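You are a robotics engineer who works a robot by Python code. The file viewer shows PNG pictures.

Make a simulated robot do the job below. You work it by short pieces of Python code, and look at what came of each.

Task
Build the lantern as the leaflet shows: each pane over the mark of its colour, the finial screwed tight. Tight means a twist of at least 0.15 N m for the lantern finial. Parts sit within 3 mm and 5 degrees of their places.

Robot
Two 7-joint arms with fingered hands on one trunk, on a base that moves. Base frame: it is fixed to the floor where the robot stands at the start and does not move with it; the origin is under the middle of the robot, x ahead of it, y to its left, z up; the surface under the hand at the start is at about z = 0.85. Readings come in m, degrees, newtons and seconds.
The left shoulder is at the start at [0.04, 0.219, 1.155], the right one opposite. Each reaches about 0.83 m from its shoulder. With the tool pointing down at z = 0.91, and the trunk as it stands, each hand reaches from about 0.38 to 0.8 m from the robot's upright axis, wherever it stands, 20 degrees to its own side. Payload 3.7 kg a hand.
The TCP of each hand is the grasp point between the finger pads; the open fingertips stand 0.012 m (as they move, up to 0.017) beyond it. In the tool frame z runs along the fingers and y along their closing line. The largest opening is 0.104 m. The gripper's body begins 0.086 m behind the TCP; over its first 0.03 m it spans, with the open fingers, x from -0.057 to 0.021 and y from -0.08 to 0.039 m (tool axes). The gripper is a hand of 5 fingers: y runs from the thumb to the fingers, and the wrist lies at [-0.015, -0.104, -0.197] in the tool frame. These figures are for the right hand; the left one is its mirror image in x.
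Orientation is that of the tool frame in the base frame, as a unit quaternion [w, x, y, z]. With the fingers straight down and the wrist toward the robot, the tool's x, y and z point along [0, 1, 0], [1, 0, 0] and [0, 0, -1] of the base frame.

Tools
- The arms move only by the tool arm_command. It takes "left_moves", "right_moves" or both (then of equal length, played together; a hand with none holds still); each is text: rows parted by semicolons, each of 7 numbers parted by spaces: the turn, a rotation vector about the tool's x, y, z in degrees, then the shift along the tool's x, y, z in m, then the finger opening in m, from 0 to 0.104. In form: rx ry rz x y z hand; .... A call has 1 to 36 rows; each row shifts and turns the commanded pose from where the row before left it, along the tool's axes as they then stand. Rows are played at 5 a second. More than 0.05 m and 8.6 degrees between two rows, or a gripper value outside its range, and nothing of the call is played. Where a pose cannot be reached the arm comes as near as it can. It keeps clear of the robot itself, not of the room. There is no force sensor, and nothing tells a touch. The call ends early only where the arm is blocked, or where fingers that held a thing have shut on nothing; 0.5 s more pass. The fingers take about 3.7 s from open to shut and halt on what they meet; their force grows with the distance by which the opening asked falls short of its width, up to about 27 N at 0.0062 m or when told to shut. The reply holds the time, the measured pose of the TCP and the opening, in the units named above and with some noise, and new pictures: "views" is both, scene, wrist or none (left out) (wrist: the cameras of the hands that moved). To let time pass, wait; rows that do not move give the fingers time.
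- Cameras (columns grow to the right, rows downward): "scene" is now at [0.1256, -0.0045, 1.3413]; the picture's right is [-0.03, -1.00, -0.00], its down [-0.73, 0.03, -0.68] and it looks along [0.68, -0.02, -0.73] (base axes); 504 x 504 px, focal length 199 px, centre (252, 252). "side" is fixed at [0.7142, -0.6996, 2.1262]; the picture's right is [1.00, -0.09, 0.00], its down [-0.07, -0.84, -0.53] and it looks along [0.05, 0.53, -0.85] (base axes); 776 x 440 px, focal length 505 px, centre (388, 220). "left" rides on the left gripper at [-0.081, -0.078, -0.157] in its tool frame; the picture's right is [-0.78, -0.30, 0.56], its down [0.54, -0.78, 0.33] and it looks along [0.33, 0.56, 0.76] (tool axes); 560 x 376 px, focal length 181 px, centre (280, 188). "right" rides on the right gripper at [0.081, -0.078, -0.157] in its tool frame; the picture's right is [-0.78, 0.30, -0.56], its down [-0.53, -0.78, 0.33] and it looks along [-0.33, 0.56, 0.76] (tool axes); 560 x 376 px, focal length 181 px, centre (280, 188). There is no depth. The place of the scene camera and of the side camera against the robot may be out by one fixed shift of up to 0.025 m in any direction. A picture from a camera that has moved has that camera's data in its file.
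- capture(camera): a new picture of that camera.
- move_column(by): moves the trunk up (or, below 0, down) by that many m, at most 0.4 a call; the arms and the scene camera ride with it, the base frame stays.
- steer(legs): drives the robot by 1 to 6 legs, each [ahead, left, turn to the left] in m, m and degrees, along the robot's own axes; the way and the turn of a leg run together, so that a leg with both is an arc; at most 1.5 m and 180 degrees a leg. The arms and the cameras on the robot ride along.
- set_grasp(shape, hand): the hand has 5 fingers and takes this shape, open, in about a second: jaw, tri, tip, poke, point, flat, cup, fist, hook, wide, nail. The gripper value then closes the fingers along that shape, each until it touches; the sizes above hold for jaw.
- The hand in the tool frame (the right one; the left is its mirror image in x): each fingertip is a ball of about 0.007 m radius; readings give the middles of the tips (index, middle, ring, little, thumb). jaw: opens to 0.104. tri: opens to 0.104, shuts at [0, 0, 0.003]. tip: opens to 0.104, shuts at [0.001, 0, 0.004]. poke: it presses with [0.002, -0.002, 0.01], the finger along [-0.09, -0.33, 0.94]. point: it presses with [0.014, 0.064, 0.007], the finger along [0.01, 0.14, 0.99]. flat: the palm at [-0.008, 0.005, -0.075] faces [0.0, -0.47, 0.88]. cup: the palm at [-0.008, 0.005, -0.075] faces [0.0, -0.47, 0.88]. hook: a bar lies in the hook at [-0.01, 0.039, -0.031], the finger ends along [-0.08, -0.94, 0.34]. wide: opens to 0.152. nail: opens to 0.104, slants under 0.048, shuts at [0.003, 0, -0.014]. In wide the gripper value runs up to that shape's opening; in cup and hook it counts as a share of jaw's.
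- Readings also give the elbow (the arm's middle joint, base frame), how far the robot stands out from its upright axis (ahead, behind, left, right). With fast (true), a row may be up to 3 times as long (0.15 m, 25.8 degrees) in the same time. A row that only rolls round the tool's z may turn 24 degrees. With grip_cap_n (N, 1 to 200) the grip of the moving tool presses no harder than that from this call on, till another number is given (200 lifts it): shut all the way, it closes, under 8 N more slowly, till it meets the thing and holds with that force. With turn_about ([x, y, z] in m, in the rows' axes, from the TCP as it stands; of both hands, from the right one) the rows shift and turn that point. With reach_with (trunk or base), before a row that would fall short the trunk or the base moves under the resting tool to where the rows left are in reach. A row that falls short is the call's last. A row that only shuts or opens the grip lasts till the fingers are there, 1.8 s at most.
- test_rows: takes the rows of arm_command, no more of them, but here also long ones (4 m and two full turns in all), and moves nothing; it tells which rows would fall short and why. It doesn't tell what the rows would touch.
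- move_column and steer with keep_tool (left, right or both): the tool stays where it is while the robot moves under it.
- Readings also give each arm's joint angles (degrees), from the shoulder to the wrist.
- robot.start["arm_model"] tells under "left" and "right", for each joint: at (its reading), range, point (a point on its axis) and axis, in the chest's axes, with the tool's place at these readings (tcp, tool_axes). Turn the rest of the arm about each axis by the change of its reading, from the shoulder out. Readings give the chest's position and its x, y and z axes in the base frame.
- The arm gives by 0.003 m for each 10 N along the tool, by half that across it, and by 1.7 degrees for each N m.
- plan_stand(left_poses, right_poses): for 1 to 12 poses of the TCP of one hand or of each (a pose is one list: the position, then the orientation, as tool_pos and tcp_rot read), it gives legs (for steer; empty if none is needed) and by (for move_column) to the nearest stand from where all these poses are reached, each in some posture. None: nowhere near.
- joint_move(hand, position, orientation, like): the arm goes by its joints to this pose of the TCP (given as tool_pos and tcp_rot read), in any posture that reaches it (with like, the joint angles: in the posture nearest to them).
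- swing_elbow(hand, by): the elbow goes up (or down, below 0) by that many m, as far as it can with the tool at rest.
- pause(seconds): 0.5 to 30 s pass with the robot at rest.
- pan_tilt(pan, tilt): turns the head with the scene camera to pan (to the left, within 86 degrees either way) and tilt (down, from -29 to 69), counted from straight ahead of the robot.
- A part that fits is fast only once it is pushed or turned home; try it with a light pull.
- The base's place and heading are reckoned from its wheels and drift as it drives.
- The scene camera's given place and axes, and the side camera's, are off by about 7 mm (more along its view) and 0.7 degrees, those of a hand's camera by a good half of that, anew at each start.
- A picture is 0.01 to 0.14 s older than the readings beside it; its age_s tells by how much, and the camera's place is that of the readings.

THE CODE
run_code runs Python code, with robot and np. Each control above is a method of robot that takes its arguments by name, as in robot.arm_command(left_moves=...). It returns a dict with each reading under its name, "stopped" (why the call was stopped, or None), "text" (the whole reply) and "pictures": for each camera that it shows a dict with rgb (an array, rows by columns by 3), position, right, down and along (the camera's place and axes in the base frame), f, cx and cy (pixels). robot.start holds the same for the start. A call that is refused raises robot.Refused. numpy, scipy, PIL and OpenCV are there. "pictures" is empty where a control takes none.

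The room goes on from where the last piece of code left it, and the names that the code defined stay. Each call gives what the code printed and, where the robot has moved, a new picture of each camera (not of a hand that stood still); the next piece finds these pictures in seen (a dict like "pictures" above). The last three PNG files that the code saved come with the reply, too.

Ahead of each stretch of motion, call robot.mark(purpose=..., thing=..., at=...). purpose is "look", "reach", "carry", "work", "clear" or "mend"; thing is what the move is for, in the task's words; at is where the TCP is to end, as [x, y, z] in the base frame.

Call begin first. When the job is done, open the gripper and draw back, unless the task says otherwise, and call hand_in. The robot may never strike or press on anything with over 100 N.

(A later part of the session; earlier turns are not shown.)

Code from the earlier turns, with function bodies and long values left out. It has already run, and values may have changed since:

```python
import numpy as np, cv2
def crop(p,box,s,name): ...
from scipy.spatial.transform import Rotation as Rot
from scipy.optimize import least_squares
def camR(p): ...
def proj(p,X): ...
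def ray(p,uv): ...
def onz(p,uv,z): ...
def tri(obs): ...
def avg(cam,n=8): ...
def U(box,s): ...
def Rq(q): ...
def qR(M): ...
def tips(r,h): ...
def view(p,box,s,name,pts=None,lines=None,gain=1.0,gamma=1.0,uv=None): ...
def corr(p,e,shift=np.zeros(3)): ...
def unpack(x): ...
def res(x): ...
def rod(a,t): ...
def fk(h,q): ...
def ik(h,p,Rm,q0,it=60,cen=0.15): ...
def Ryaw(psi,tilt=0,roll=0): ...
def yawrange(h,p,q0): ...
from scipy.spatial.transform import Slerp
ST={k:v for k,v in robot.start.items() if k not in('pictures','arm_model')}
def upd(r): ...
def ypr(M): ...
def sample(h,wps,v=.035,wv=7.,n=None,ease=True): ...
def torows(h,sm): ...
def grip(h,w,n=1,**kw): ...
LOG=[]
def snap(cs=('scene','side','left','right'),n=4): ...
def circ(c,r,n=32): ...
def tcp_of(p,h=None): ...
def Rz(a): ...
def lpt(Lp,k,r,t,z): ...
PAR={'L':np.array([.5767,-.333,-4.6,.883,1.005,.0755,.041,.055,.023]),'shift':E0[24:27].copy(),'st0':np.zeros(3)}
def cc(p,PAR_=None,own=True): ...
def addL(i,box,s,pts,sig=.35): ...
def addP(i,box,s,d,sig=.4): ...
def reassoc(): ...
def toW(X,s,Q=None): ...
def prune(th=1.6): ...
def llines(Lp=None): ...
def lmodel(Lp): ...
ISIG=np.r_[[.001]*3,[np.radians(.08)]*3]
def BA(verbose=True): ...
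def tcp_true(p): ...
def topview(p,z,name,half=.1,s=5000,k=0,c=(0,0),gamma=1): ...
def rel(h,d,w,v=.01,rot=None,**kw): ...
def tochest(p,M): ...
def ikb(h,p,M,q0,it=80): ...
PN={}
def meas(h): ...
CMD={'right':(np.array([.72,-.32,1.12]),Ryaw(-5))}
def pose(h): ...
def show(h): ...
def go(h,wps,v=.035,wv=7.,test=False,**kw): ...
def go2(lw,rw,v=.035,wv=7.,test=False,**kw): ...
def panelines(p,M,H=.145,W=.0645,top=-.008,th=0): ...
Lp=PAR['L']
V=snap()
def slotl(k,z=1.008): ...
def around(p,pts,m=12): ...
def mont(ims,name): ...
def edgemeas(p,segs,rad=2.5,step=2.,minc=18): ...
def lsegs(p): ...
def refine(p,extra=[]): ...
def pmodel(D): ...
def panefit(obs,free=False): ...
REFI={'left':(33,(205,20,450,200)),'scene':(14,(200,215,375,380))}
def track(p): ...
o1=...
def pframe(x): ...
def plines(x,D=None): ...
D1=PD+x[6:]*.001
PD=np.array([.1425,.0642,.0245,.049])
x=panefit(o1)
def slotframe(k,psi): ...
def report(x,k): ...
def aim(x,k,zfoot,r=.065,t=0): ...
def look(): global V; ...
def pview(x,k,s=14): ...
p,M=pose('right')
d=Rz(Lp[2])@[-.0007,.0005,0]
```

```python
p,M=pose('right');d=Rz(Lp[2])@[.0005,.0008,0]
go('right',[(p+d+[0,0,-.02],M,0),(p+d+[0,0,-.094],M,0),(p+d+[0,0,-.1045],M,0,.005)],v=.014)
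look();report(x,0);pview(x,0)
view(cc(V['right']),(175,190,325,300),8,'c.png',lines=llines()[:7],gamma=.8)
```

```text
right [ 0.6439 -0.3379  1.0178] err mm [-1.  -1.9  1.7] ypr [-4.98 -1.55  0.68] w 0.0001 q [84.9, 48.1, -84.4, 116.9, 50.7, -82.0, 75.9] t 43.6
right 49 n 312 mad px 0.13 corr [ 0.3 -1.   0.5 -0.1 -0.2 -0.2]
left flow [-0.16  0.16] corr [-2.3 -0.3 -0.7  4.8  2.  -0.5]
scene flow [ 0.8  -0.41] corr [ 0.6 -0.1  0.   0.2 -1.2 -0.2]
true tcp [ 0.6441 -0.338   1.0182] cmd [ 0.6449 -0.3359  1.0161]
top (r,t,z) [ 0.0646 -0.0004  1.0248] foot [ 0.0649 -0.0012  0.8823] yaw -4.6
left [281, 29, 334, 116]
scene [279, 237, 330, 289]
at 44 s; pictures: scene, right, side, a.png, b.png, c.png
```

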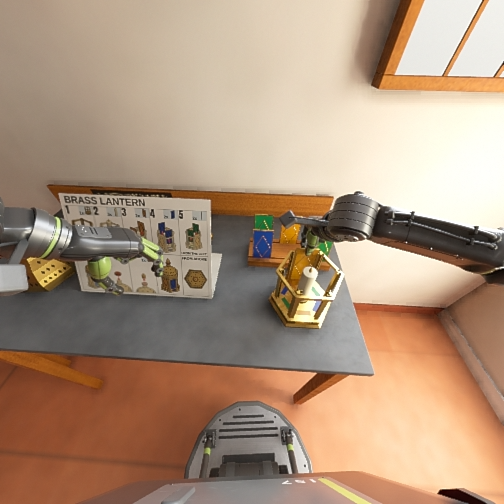

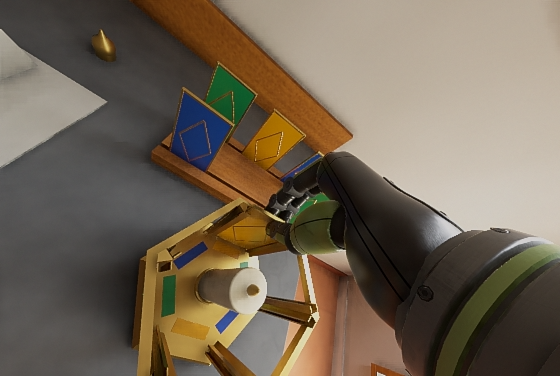

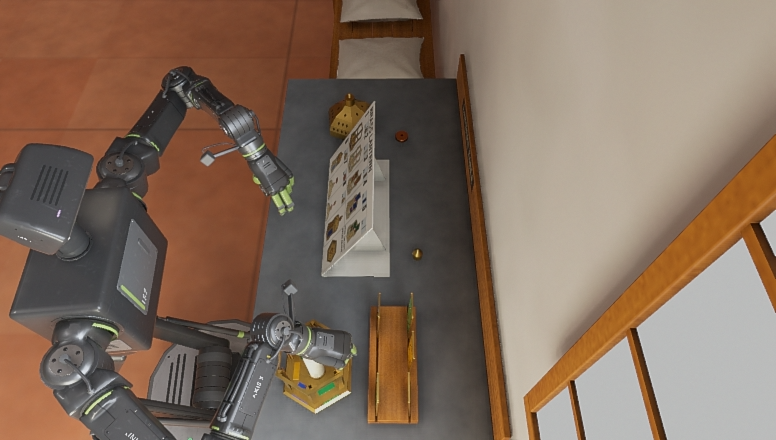

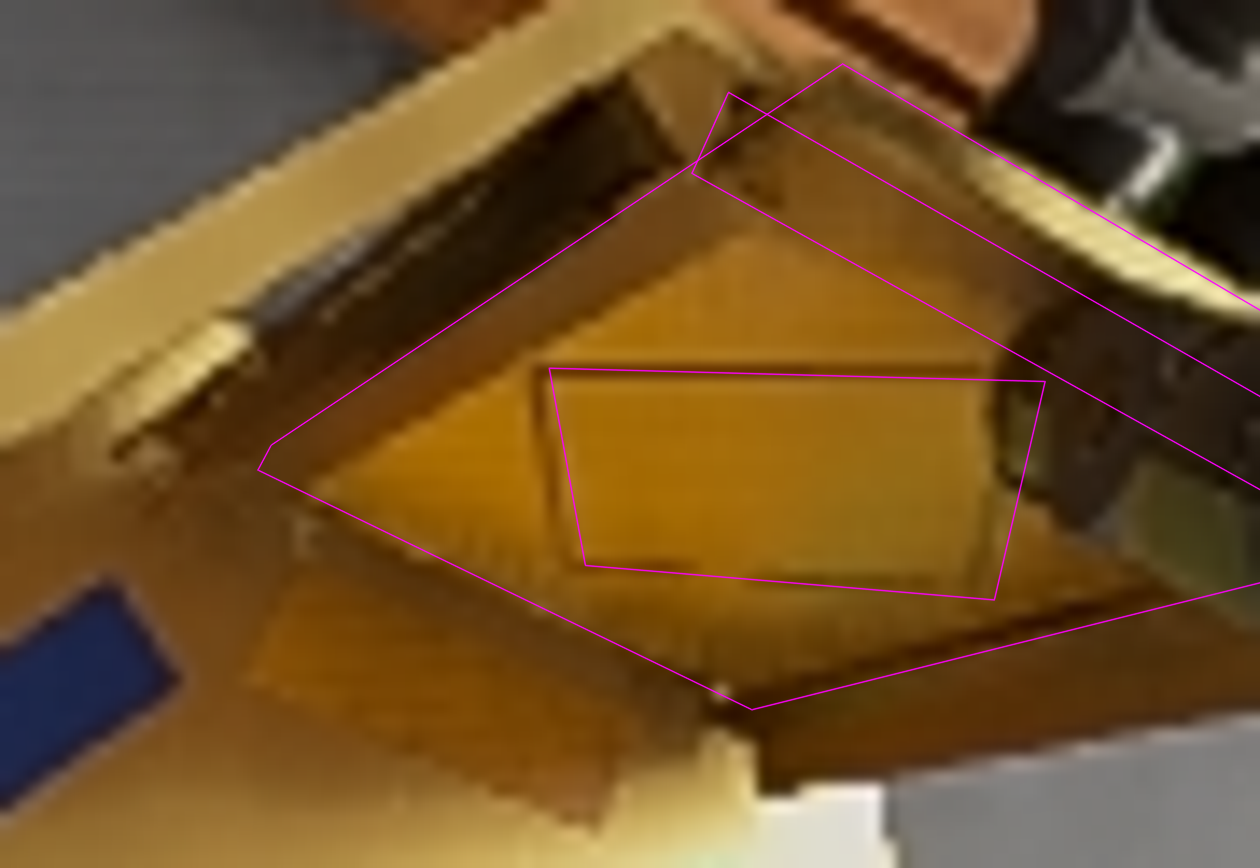

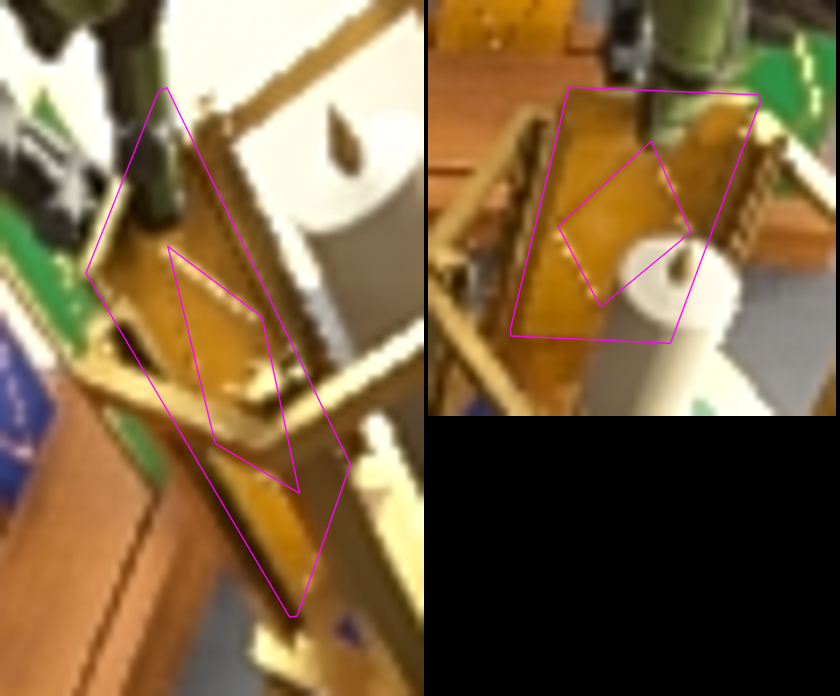

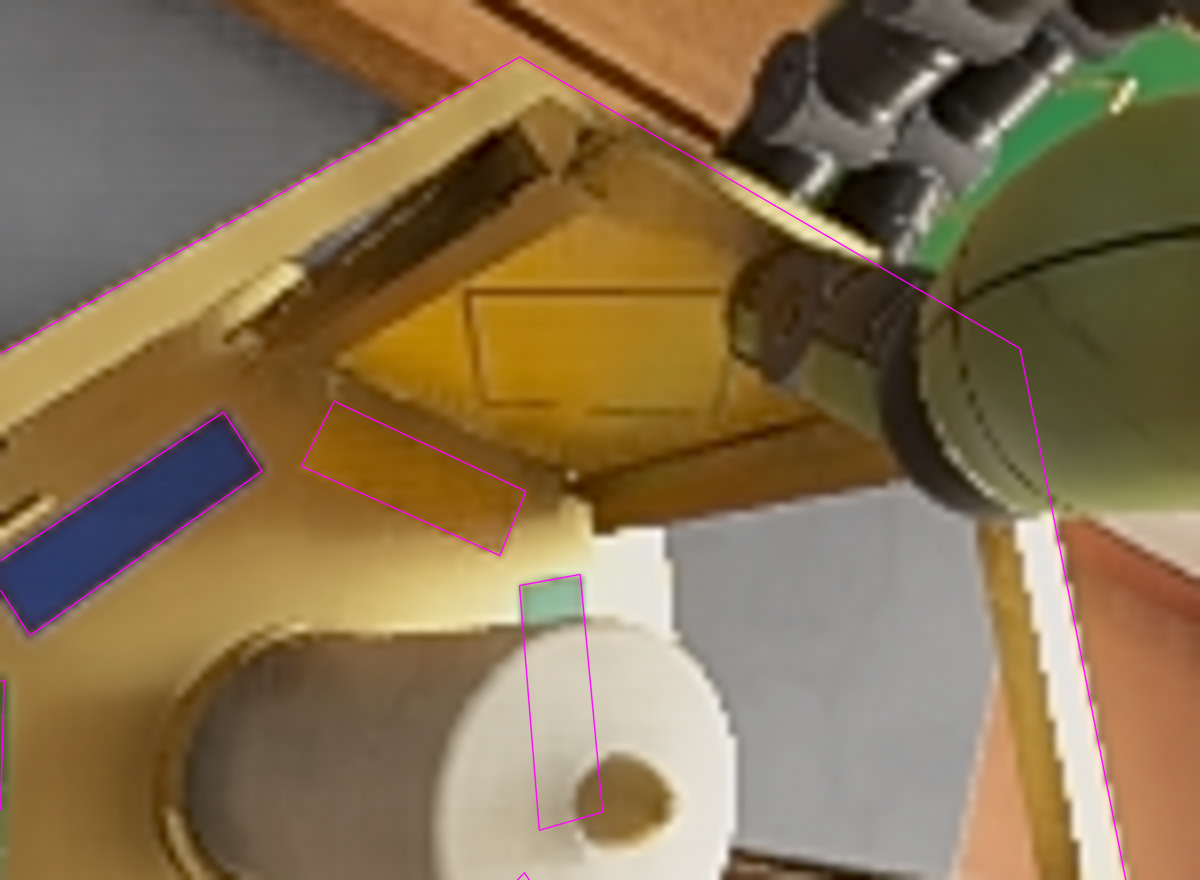

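```python
def release_and_reach(n,thing,nxt,psi=-5.1):
    robot.mark(purpose='clear',thing=thing,at=[float(a) for a in pose('right')[0]+[0,0,.04]])
    grip('right',.026,1);v=snap(('right',))['right'];refine(v);view(cc(v),(195,200,285,262),12,'c.png',lines=plines(x),gamma=.8)
    p,M=pose('right');g=PN[n].copy();g[2]=.997
    robot.mark(purpose='reach',thing=nxt,at=[float(a) for a in g])
    go('right',[(p+[0,0,.035],M,.028,.02),(np.r_[g[:2]*.85+p[:2]*.15,1.06],Ryaw(psi),.028),(g+[0,0,.035],Ryaw(psi),.028,.025),(g,Ryaw(psi),.028,.012)],v=.035)
    return g
g=release_and_reach('a2','amber pane','amber pane')
V=snap(('right','left','scene'));track(V['left']);track(V['scene'])
def seated(k):return [[lpt(PAR['L'],k,.065,t,z) for t,z in[(.032,.8805),(.032,1.023),(-.032,1.023),(-.032,.8805)]]]
view(cc(V['right']),(190,140,350,300),6,'a.png',np.r_[[PAR['pa2L'],PAR['pa2R']],tips(ST,'right')],gamma=.7)
mont([view(cc(V['left']),(270,10,390,135),6,None,lines=seated(0)),view(cc(V['scene']),(265,235,350,335),7,None,lines=seated(0))],'b.png')
```

```text
right [ 0.6452 -0.3364  1.0162] err mm [ 0.3 -0.4  0.1] ypr [-4.87 -1.51  0.68] w 0.0258 q [84.7, 48.0, -84.4, 116.9, 50.6, -81.9, 75.9] t 45.1
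[[0.0095, 0.0206, 0.0046], [-0.0096, 0.0216, 0.0047], [-0.0248, -0.0069, -0.0568], [-0.0363, -0.0081, -0.0625], [0.0002, -0.0202, 0.0021]]
right 52 n 305 mad px 0.17 corr [ 1.2 -0.2 -0.4 -0.5 -2.4 -0.3]
right [ 0.8088 -0.327   0.9969] err mm [-0.8  0.2 -0.1] ypr [-5.26  0.19  0.01] w 0.0272 q [85.4, 27.4, -85.3, 69.6, 56.4, -66.9, 53.6] t 47.8
left flow [ 0.16 -0.25] corr [ 0.8 -0.5 -0.8 -1.6 -2.   0.8]
scene flow [ 1.18 -0.36] corr [ 0.4 -0.2 -0.6 -0.  -0.8 -0.1]
at 48 s; pictures: scene, right, side, c.png, a.png, b.png
```

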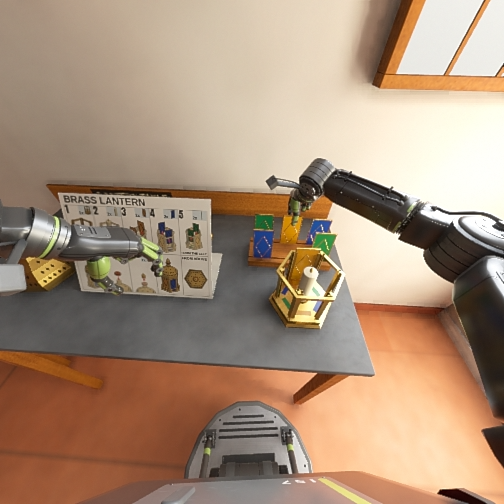

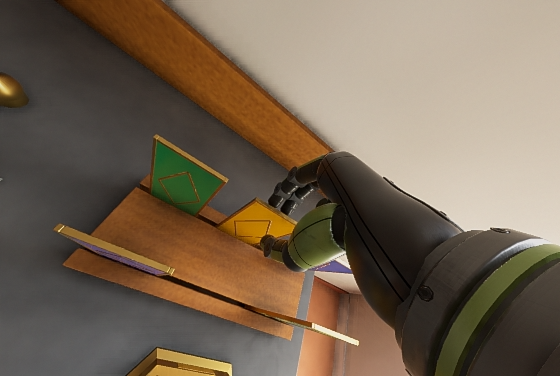

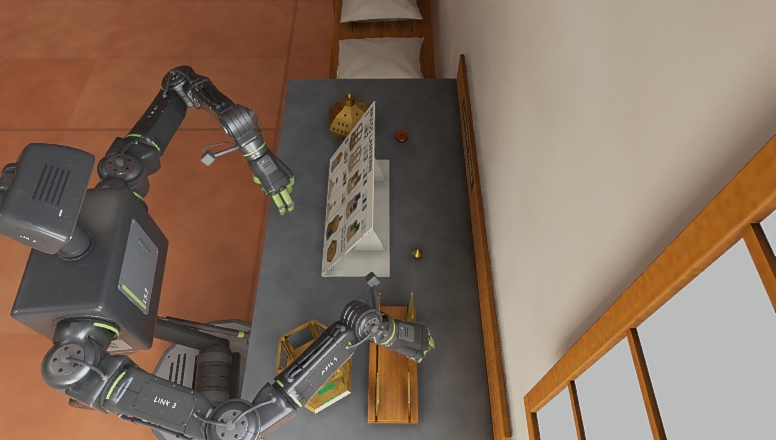

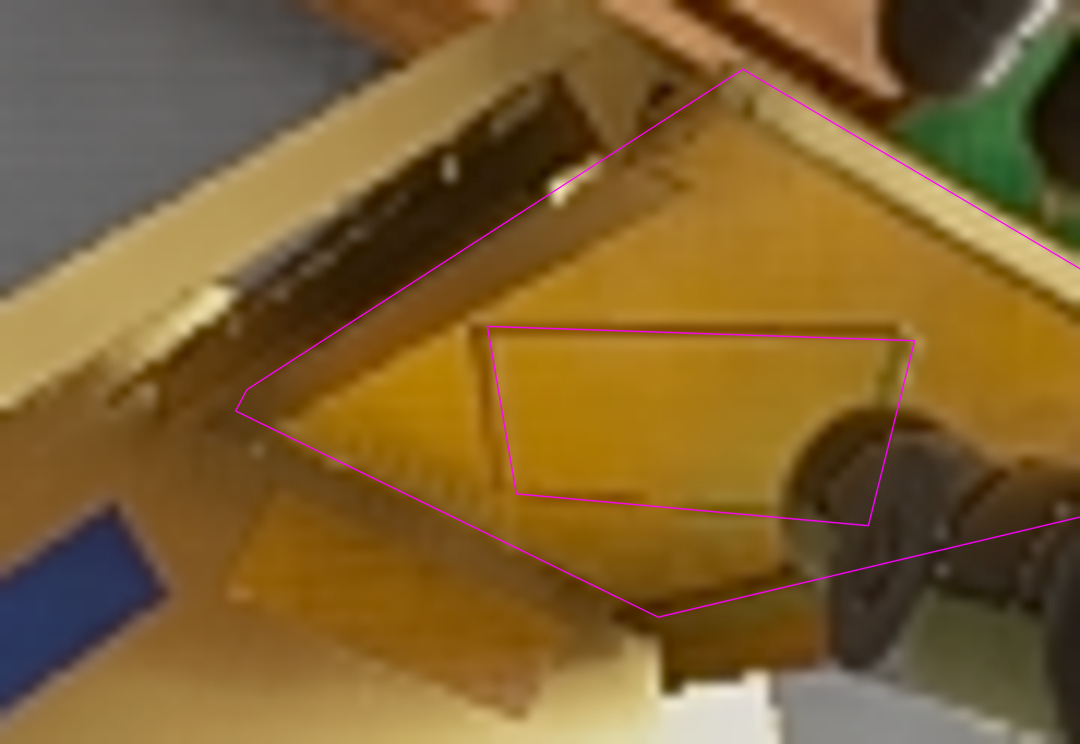

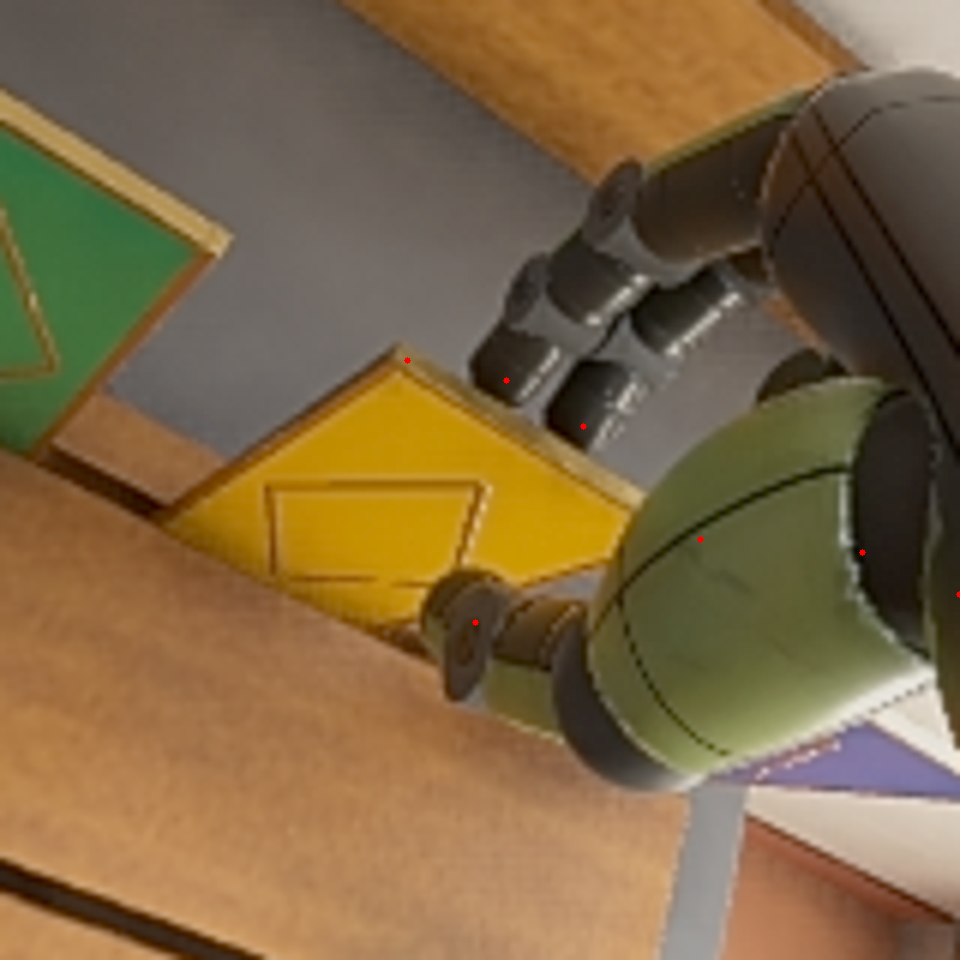

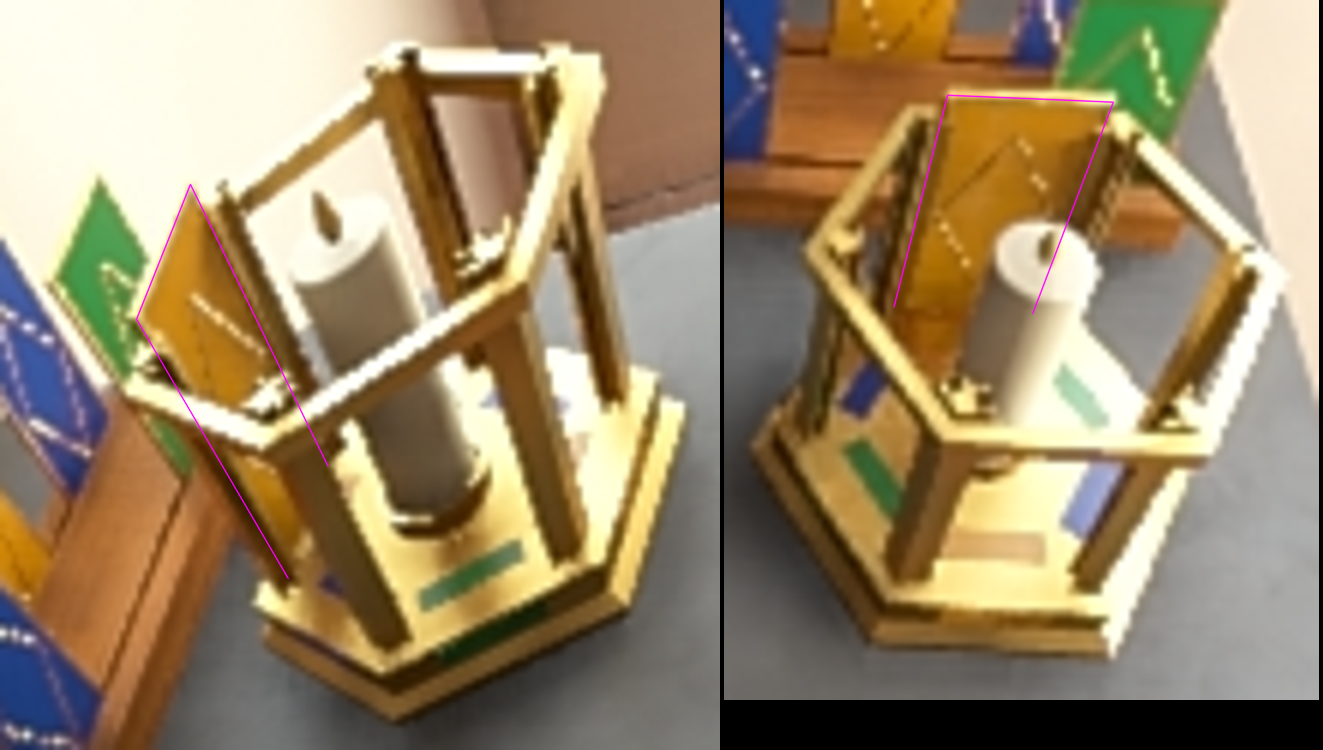

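```python
X1=x.copy()
def pick_carry(g,k,psi,thing,xg):
    grip('right',0,1)
    Lp=PAR['L'];Mp=slotframe(k,psi);Mt=Mp@Rot.from_rotvec(np.radians(xg[3:6])).as_matrix().T
    s=lpt(Lp,k,.065,0,1.022+PD[0])-Mt@(xg[:3]*.001)
    robot.mark(purpose='carry',thing=thing,at=[float(s[0]),float(s[1]),1.017])
    M0=pose('right')[1];sl=Slerp([0,1],Rot.from_matrix([M0,Mt]));u=s-g;u[2]=0;u/=np.linalg.norm(u)
    go('right',[(g+[0,0,.03],M0,0,.014),(np.r_[g[:2],1.15],M0,0),(np.r_[(g+.025*u)[:2],1.18],sl(.2).as_matrix(),0),(np.r_[(s-.008*u)[:2],1.178],Mt,0),(s,Mt,0,.02)],v=.032)
    look()
x=np.array([-.5,-.5,-6.6,1.2,-.5,0])
pick_carry(g,3,-4,'amber pane',x);report(x,3);pview(x,3)
```

```text
right [ 0.8088 -0.3269  0.9967] err mm [-0.7  0.4 -0.3] ypr [-5.23  0.09  0.04] w 0.0003 q [85.4, 27.4, -85.3, 69.7, 56.3, -66.9, 53.7] t 49.7
[[0.01, 0.004, 0.0042], [-0.0133, 0.0035, 0.0026], [-0.0247, -0.0068, -0.0601], [-0.0364, -0.0082, -0.0669], [-0.0001, -0.0104, 0.0032]]
right [ 0.5137 -0.3289  1.1588] err mm [-1.1 -0.6  0.9] ypr [-4.47 -0.99  0.5 ] w 0.0002 q [108.1, 50.9, -74.8, 136.0, 80.6, -101.1, 86.9] t 54.0
right 56 n 73 mad px 0.15 corr [-0.7  0.6 -0.2 -0.2 -0.4  0.1]
left flow [ 0.05 -0.08] corr [ 0.3 -0.2 -0.6 -1.3 -1.3 -0.5]
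scene flow [ 0.97 -0.35] corr [ 0.6 -0.3  0.1 -0.2 -0.8 -0.4]
true tcp [ 0.5131 -0.3284  1.1585] cmd [ 0.5148 -0.3283  1.1579]
top (r,t,z) [0.0666 0.0002 1.1651] foot [0.0672 0.0001 1.0226] yaw -4.46
left [310, 0, 374, 62]
scene [290, 236, 365, 305]
at 54 s; pictures: scene, right, side, a.png, b.png
```

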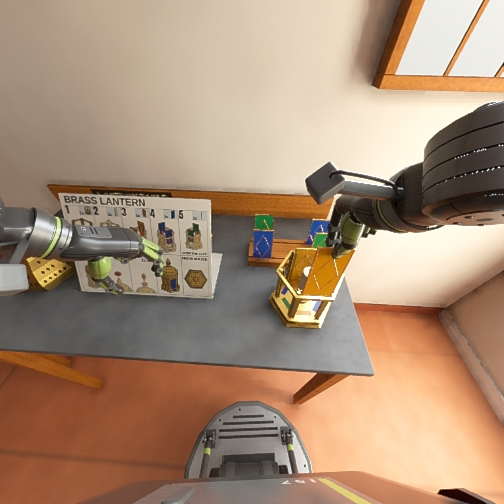

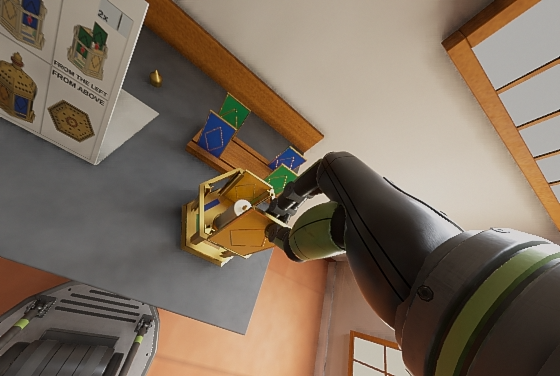

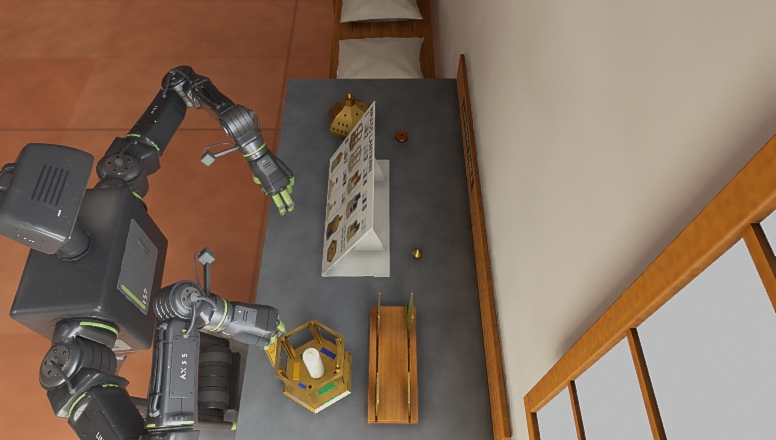

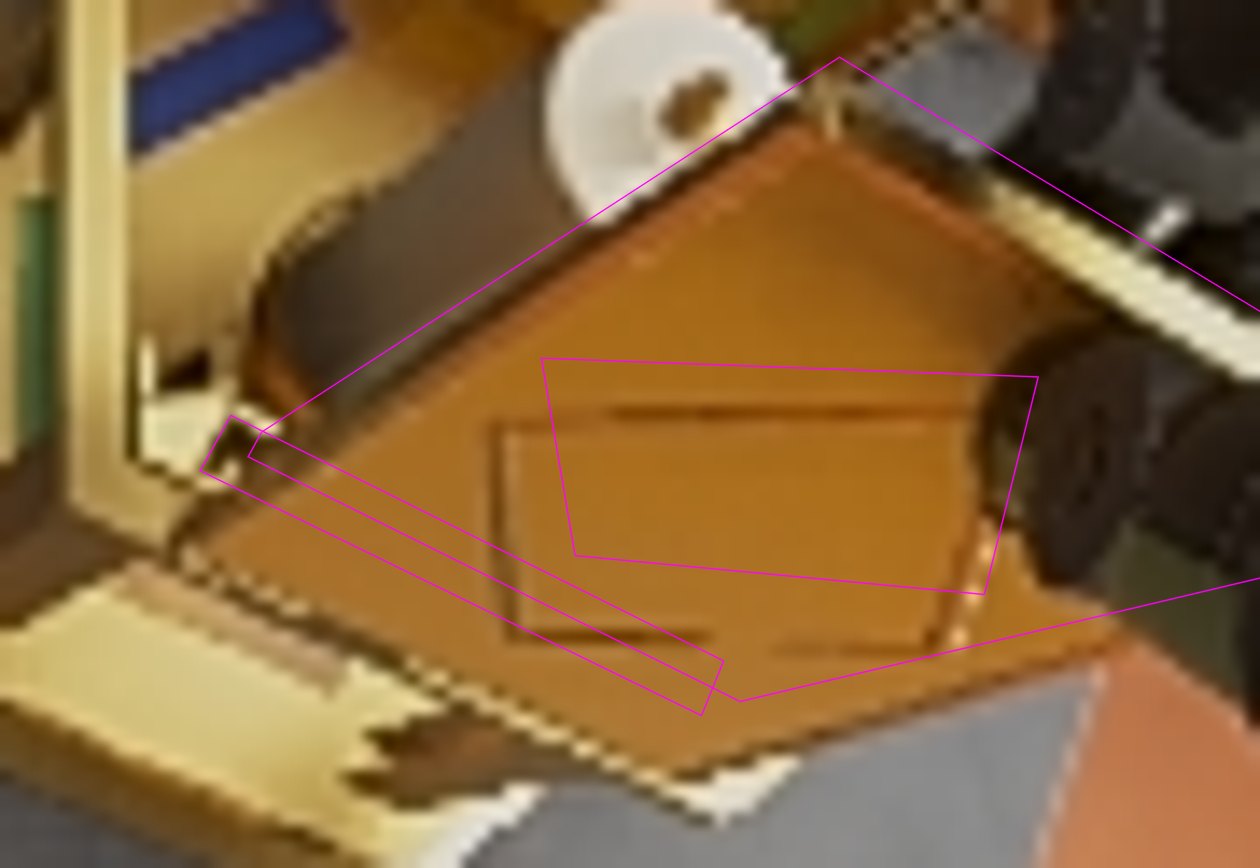

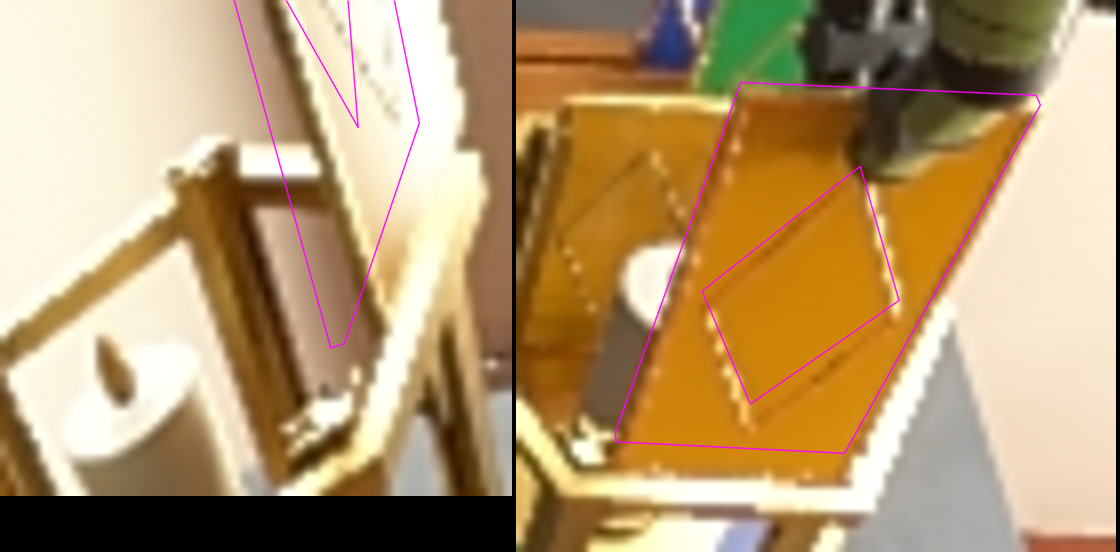

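```python
def panefit(obs,free=False):
    pt,Mt=tcp_true(V['right'])
    def res(x):
        m=pmodel(PD);Rp=Rot.from_rotvec(np.radians(x[3:6])).as_matrix();o=[]
        for c,box,s,d in obs:
            X=pt+(np.array([m[k] for k in d])@Rp.T+x[:3]*.001)@Mt.T
            o.append(((proj(cc(V[c]),X)-[U(box,s)(*v) for v in d.values()])/(.35 if c=='right' else .6)).ravel())
        o.append((x[:6]-[0,-1,-7,0,0,0])/[2,2.5,1.2,8,3,1.5])
        return np.concatenate(o)
    s=least_squares(res,np.r_[0,0,-7,0,0,0.],loss='soft_l1')
    print('pane in tool',np.round(s.x,2),'+-',np.round(np.sqrt(np.diag(np.linalg.inv(s.jac.T@s.jac))),2),'res',np.round(s.fun,1))
    return s.x
x=panefit([('right',(195,200),14,dict(dp=(494,422),dm=(930,657),db=(513,637),tp=(812,102),bp=(172,560),bm=(668,785))),
('scene',(290,236),8,dict(tp=(217,92),tm=(520,108),bp=(96,470),bm=(327,481),dp=(186,310),dm=(381,321),db=(234,428))),
('left',(310,0),8,dict(db=(403,120),bp=(388,340)))])
report(x,3);p,M=aim(x,3,1.013);print(p,ypr(M))
print(go('right',[(p,M,0),(p-[0,0,.135],M,0)],test=True))
go('right',[(p,M,0)],v=.006,wv=2.5)
look();report(x,3);pview(x,3)
```

```text
pane in tool [ 0.04 -2.83 -6.08  4.87  0.5  -0.17] +- [0.4  0.61 0.84 0.3  0.19 0.56] res [-0.7 -0.6  2.4 -0.3 -0.1 -0.6 -0.1 -0.2 -0.4 -3.7  2.   0.3  1.8  0.6  0.2  0.6 -0.2  1.3 -0.3  1.8 -0.5  0.6  0.1  0.6 -0.6  1.6  0.1 -0.6  1.2
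 -1.2  0.  -0.7  0.8  0.6  0.2 -0.1]
top (r,t,z) [ 0.069  -0.0004  1.1646] foot [ 0.0786 -0.0029  1.0224] yaw -4.23
[ 0.5191 -0.3292  1.149 ] [-4.2598 -5.096  -0.5201]
right hand would fall short: row 5, 6 (row 5: joint 4 at its end (1 is at the shoulder); short by 0.027 m and 0.0 degrees; the last pose is in reach with the trunk moved by -0.1 m; with reach_with the robot looks for a place from which the rows are in reach)
right fingertips at the last pose, as now bent (base frame): [[0.524, -0.321, 1.011], [0.523, -0.335, 1.011], [0.508, -0.353, 1.079], [0.504, -0.364, 1.084], [0.51, -0.328, 1.012]]
right [ 0.5189 -0.3294  1.1495] err mm [-0.2 -0.2  0.4] ypr [-4.33 -4.89 -0.59] w 0.0002 q [107.1, 50.7, -76.4, 138.7, 75.1, -101.2, 88.4] t 55.2
right 59 n 95 mad px 0.23 corr [-1.1  0.4  1.2 -0.2  0.3  0.1]
left flow [ 0.02 -0.06] corr [ 0.5 -0.1 -0.4 -0.9 -1.4 -0.5]
scene flow [ 0.96 -0.38] corr [ 0.6 -0.2  0.1 -0.1 -0.9 -0.1]
true tcp [ 0.5189 -0.3292  1.1488] cmd [ 0.5191 -0.3292  1.149 ]
top (r,t,z) [ 0.0635 -0.0001  1.1546] foot [0.0635 0.0001 1.0121] yaw -4.21
left [311, 0, 374, 62]
scene [290, 239, 362, 305]
at 55 s; pictures: scene, right, side, a.png, b.png
```

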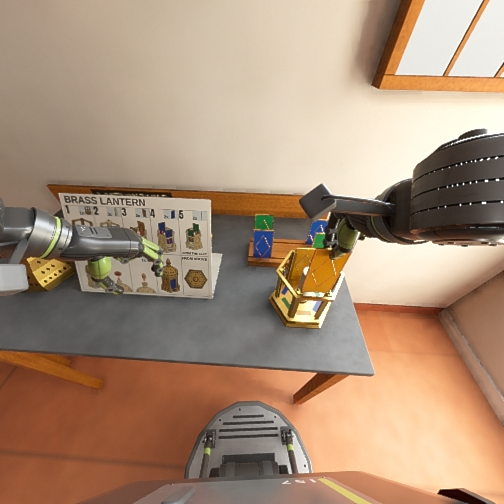

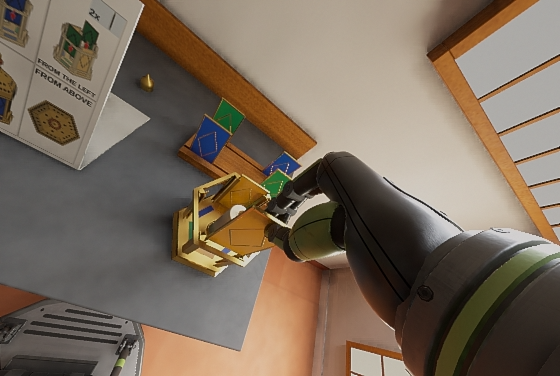

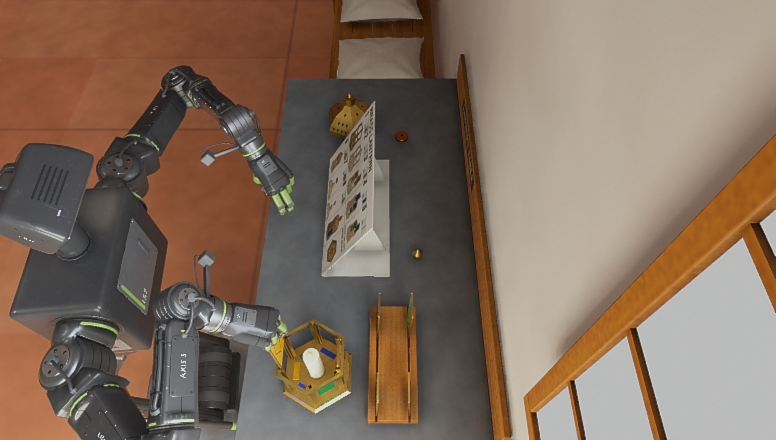

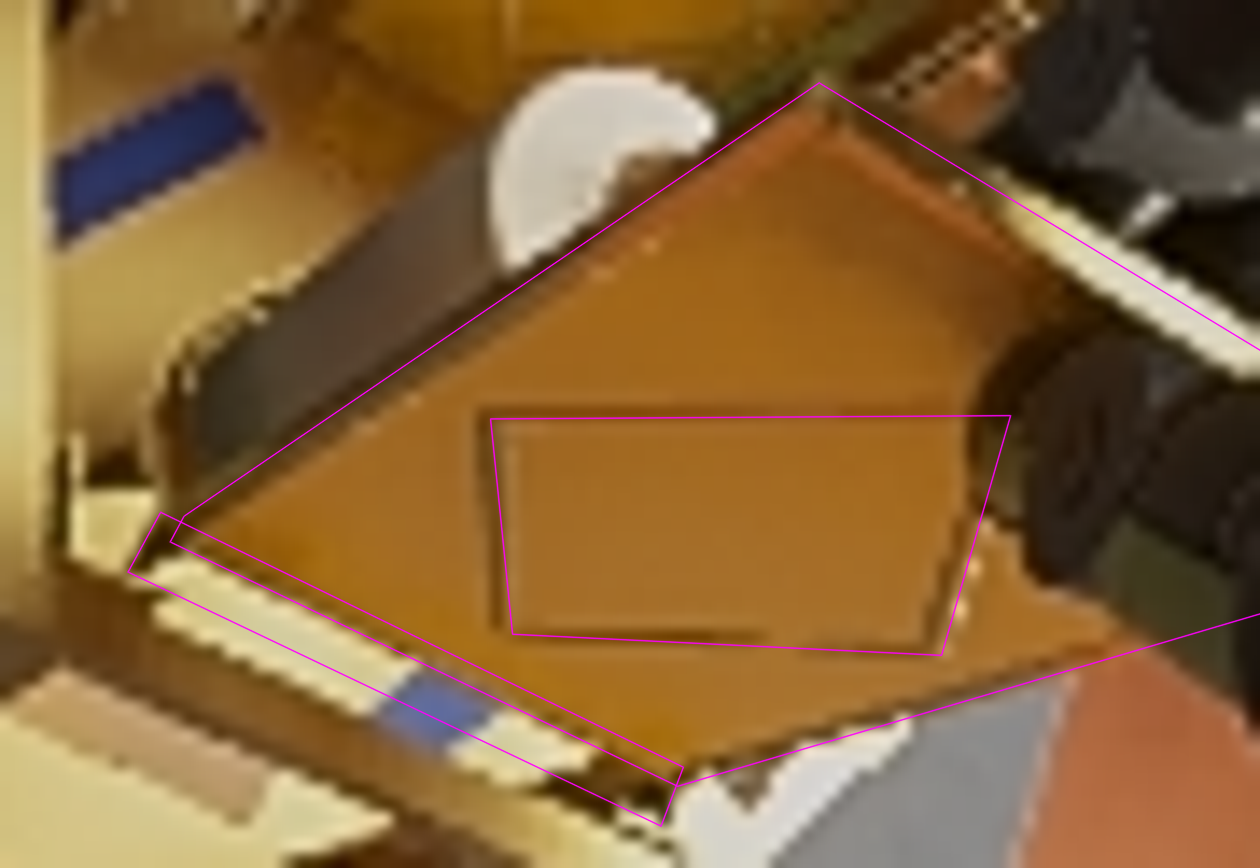

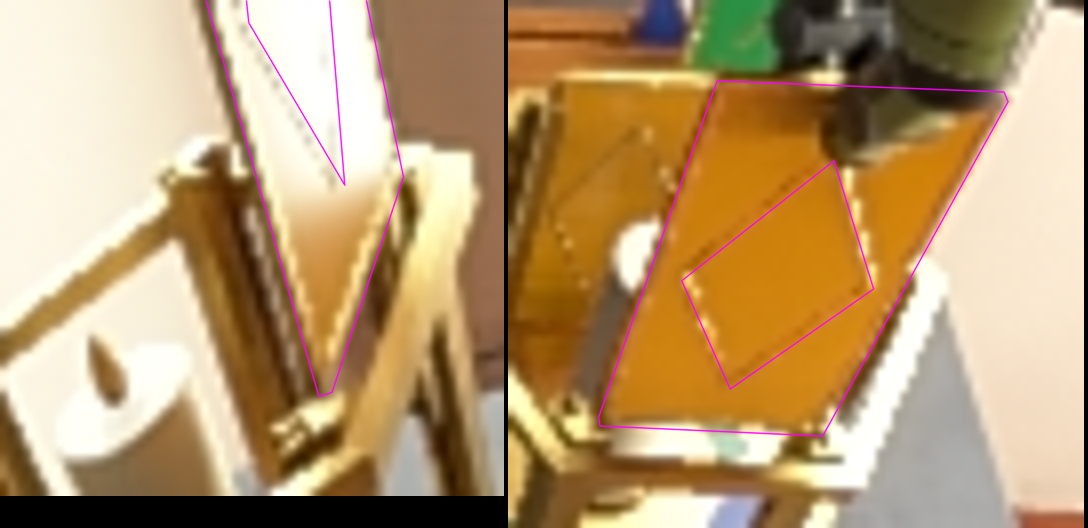

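```python
x=panefit([('right',(195,200),14,dict(dp=(483,412),dm=(926,650),db=(503,632),tp=(815,100),bp=(168,545),bm=(660,780))),
('scene',(290,239),8,dict(tp=(207,85),tm=(500,100),bp=(90,424),bm=(315,433),dp=(173,279),dm=(366,289),db=(222,384))),
('left',(311,0),8,dict(db=(338,192),bp=(327,392),bm=(400,178)))])
report(x,3);p,M=aim(x,3,1.010);print(p,ypr(M))
print(go('right',[(p,M,0),(p-[0,0,.04],M,0)],test=True))
print(ikb('right',p-[0,0,.04],M,ST['right_joint angles'])[:3])
go('right',[(p,M,0,.002),(p-[0,0,.022],M,0)],v=.006)
look();report(x,3);pview(x,3)
```

```text
pane in tool [ 0.19 -2.97 -6.39  4.77  0.94 -0.12] +- [0.38 0.57 0.76 0.28 0.22 0.52] res [ 0.5  0.5  2.   0.5  0.4 -0.6 -0.4 -0.2 -1.3 -2.1  1.8  0.3  0.7 -0.1 -0.5 -0.5 -0.4  0.1 -1.   0.5 -0.3  0.1 -0.6 -0.  -0.7  0.9  1.  -0.9  0.5
  0.6  0.4  0.6  0.1 -0.8  0.5  0.6  0.3 -0.1]
top (r,t,z) [ 0.0637 -0.0003  1.1549] foot [ 0.0634 -0.0011  1.0124] yaw -4.25
[ 0.5178 -0.3294  1.1466] [-4.2735 -4.9742 -0.8556]
every row is in reach
right fingertips at the last pose, as now bent (base frame): [[0.523, -0.321, 1.103], [0.522, -0.336, 1.103], [0.506, -0.353, 1.172], [0.503, -0.365, 1.177], [0.509, -0.328, 1.104]]
(array([118.1219,  51.7809, -98.7534, 141.9911,  69.494 , -88.6908,  94.8488]), np.float64(4.20856618629561e-15), np.float64(2.0089497040601714))
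right [ 0.5178 -0.3307  1.1244] err mm [ 0.1 -1.3 -0.3] ypr [-4.12 -4.84 -1.05] w 0.0002 q [103.9, 51.1, -78.6, 141.2, 70.6, -100.4, 90.0] t 56.8
right 62 n 70 mad px 0.09 corr [ 0.1 -0.5  0.5  0.3  0.2 -0. ]
left flow [ 0.06 -0.1 ] corr [ 0.5 -0.1 -0.4 -1.1 -1.4 -0.6]
scene flow [ 0.99 -0.37] corr [ 0.8 -0.2 -0.   0.  -1.1 -0.3]
true tcp [ 0.5183 -0.33    1.1243] cmd [ 0.5178 -0.3294  1.1246]
top (r,t,z) [0.0642 0.0005 1.1304] foot [0.064  0.0008 0.9879] yaw -4.04
left [318, 0, 374, 70]
scene [289, 248, 358, 308]
at 57 s; pictures: scene, right, side, a.png, b.png
```

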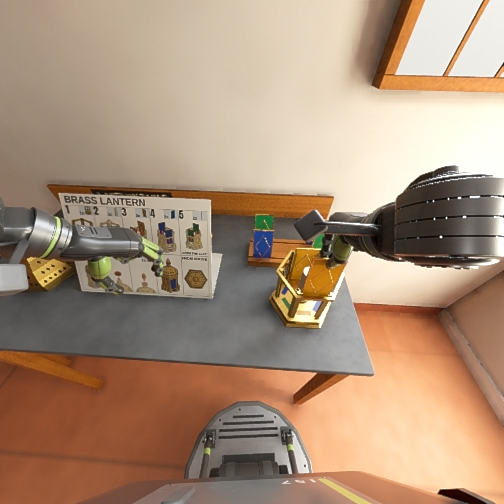

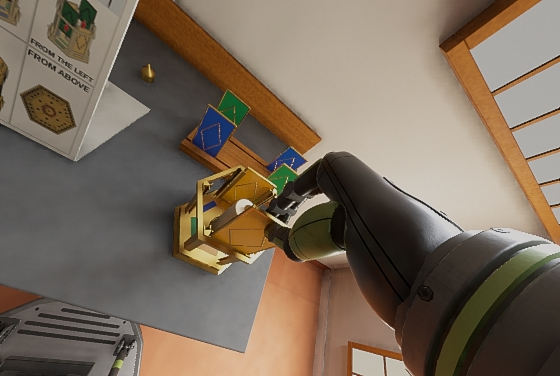

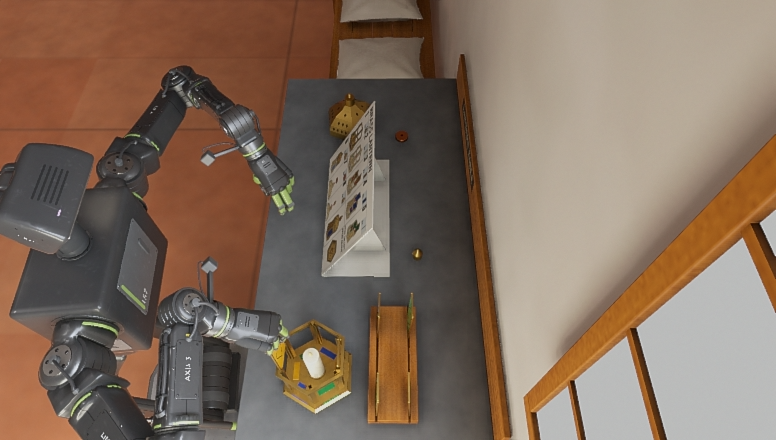

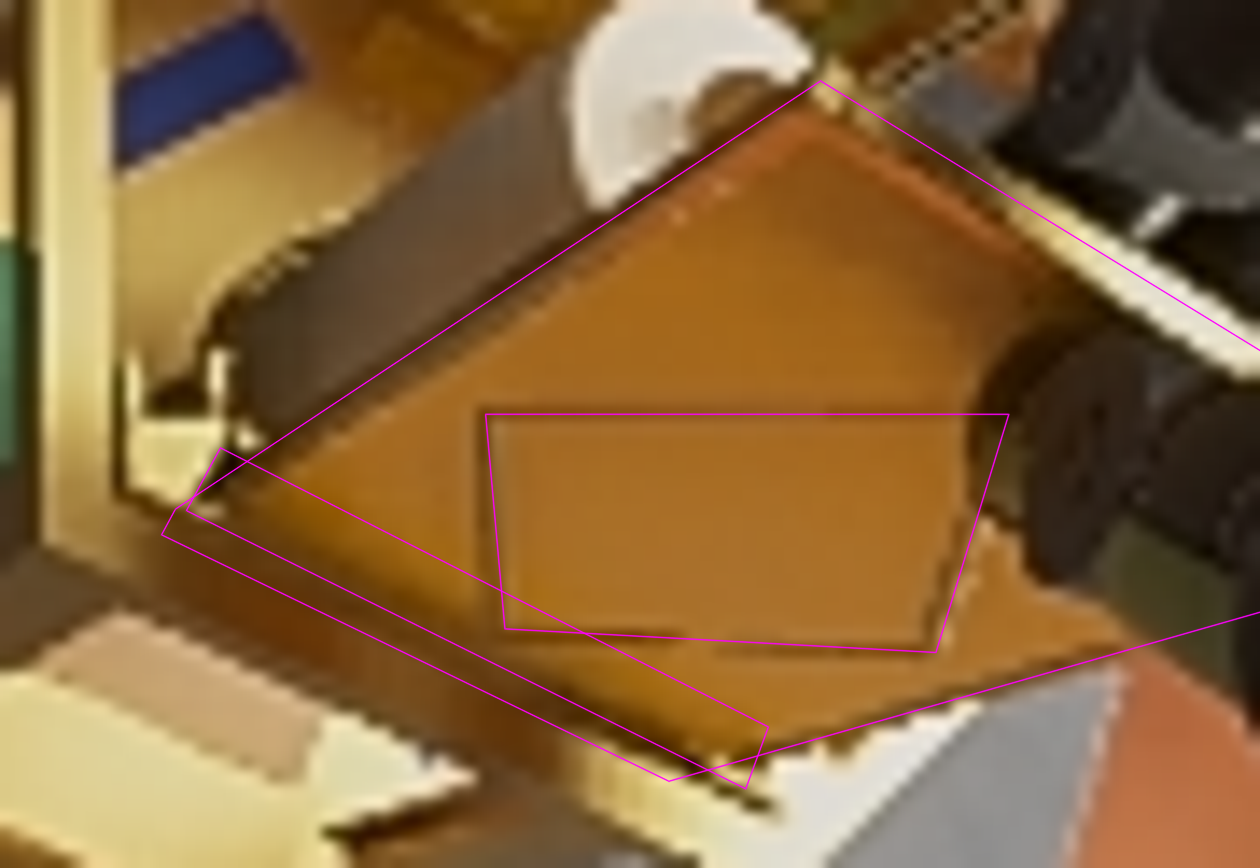

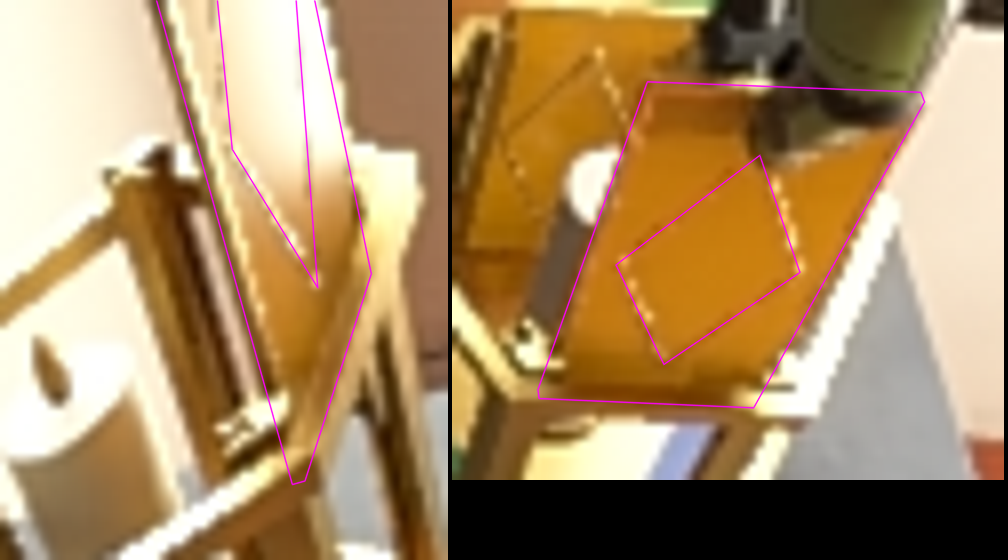

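```python
def column(by,**kw):
    r=upd(robot.move_column(by=by,**kw))
    for h in list(CMD):
        if kw.get('keep_tool') not in(h,'both'):CMD[h]=(CMD[h][0]+[0,0,by],CMD[h][1])
    if r['stopped']:CMD.clear()
    show('left');show('right');print(ST['chest position'],ST['trunk travel left (down, up)'])
def lookr():
    global V
    V=snap(('right','left','scene'));refine(V['right']);print('true tcp',tcp_true(V['right'])[0],'cmd',pose('right')[0])
column(-.098);lookr();report(x,3)
o,M=pframe(x);dz=.8803-(o+M@[0,0,PD[0]])[2];print(dz)
if -.014<dz<0:rel('right',[0,0,dz],0,v=.005)
lookr();report(x,3)
view(cc(V['right']),(150,150,300,290),8,'a.png',lines=llines()[:1]+plines(x),gamma=.8)
mont([view(cc(V[c]),around(cc(V[c]),seated(3)[0]+seated(0)[0],20),7,None,lines=seated(3)) for c in('left','scene')],'b.png')
```

```text
left [0.5034 0.042  0.9908]  ypr [-50.3    0.05   0.15] w 0.0558 q [76.0, 75.1, -57.8, 130.7, 96.1, -69.6, 5.3] t 58.5
right [ 0.5174 -0.3298  1.0274] err mm [-0.4 -0.4  0.8] ypr [-4.11 -4.97 -1.05] w 0.0002 q [104.7, 51.2, -79.1, 141.0, 71.0, -100.0, 90.0] t 58.5
[0.1389, -0.1721, 1.115] [-0.355, 0.117]
right 65 n 68 mad px 0.08 corr [ 1.7  0.3 -2.4  0.1 -0.   0.8]
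true tcp [ 0.5163 -0.3303  1.0302] cmd [ 0.5178 -0.3294  1.0266]
top (r,t,z) [0.0662 0.001  1.0363] foot [0.0657 0.0012 0.8938] yaw -4.07
-0.013506352491207463
right [ 0.5176 -0.3301  1.0169] err mm [-0.1 -0.8  3.8] ypr [-4.14 -5.12 -0.91] w 0.0002 q [103.0, 51.6, -80.2, 142.0, 68.5, -99.4, 90.7] t 60.0
right 68 n 76 mad px 0.12 corr [ 1.7  0.8 -2.8  0.2 -0.1  2.8]
true tcp [ 0.5158 -0.3305  1.0196] cmd [ 0.5178 -0.3294  1.0131]
top (r,t,z) [0.0667 0.0012 1.0257] foot [0.0657 0.0009 0.8832] yaw -4.16
at 60 s; pictures: scene, right, left, side, a.png, b.png
```

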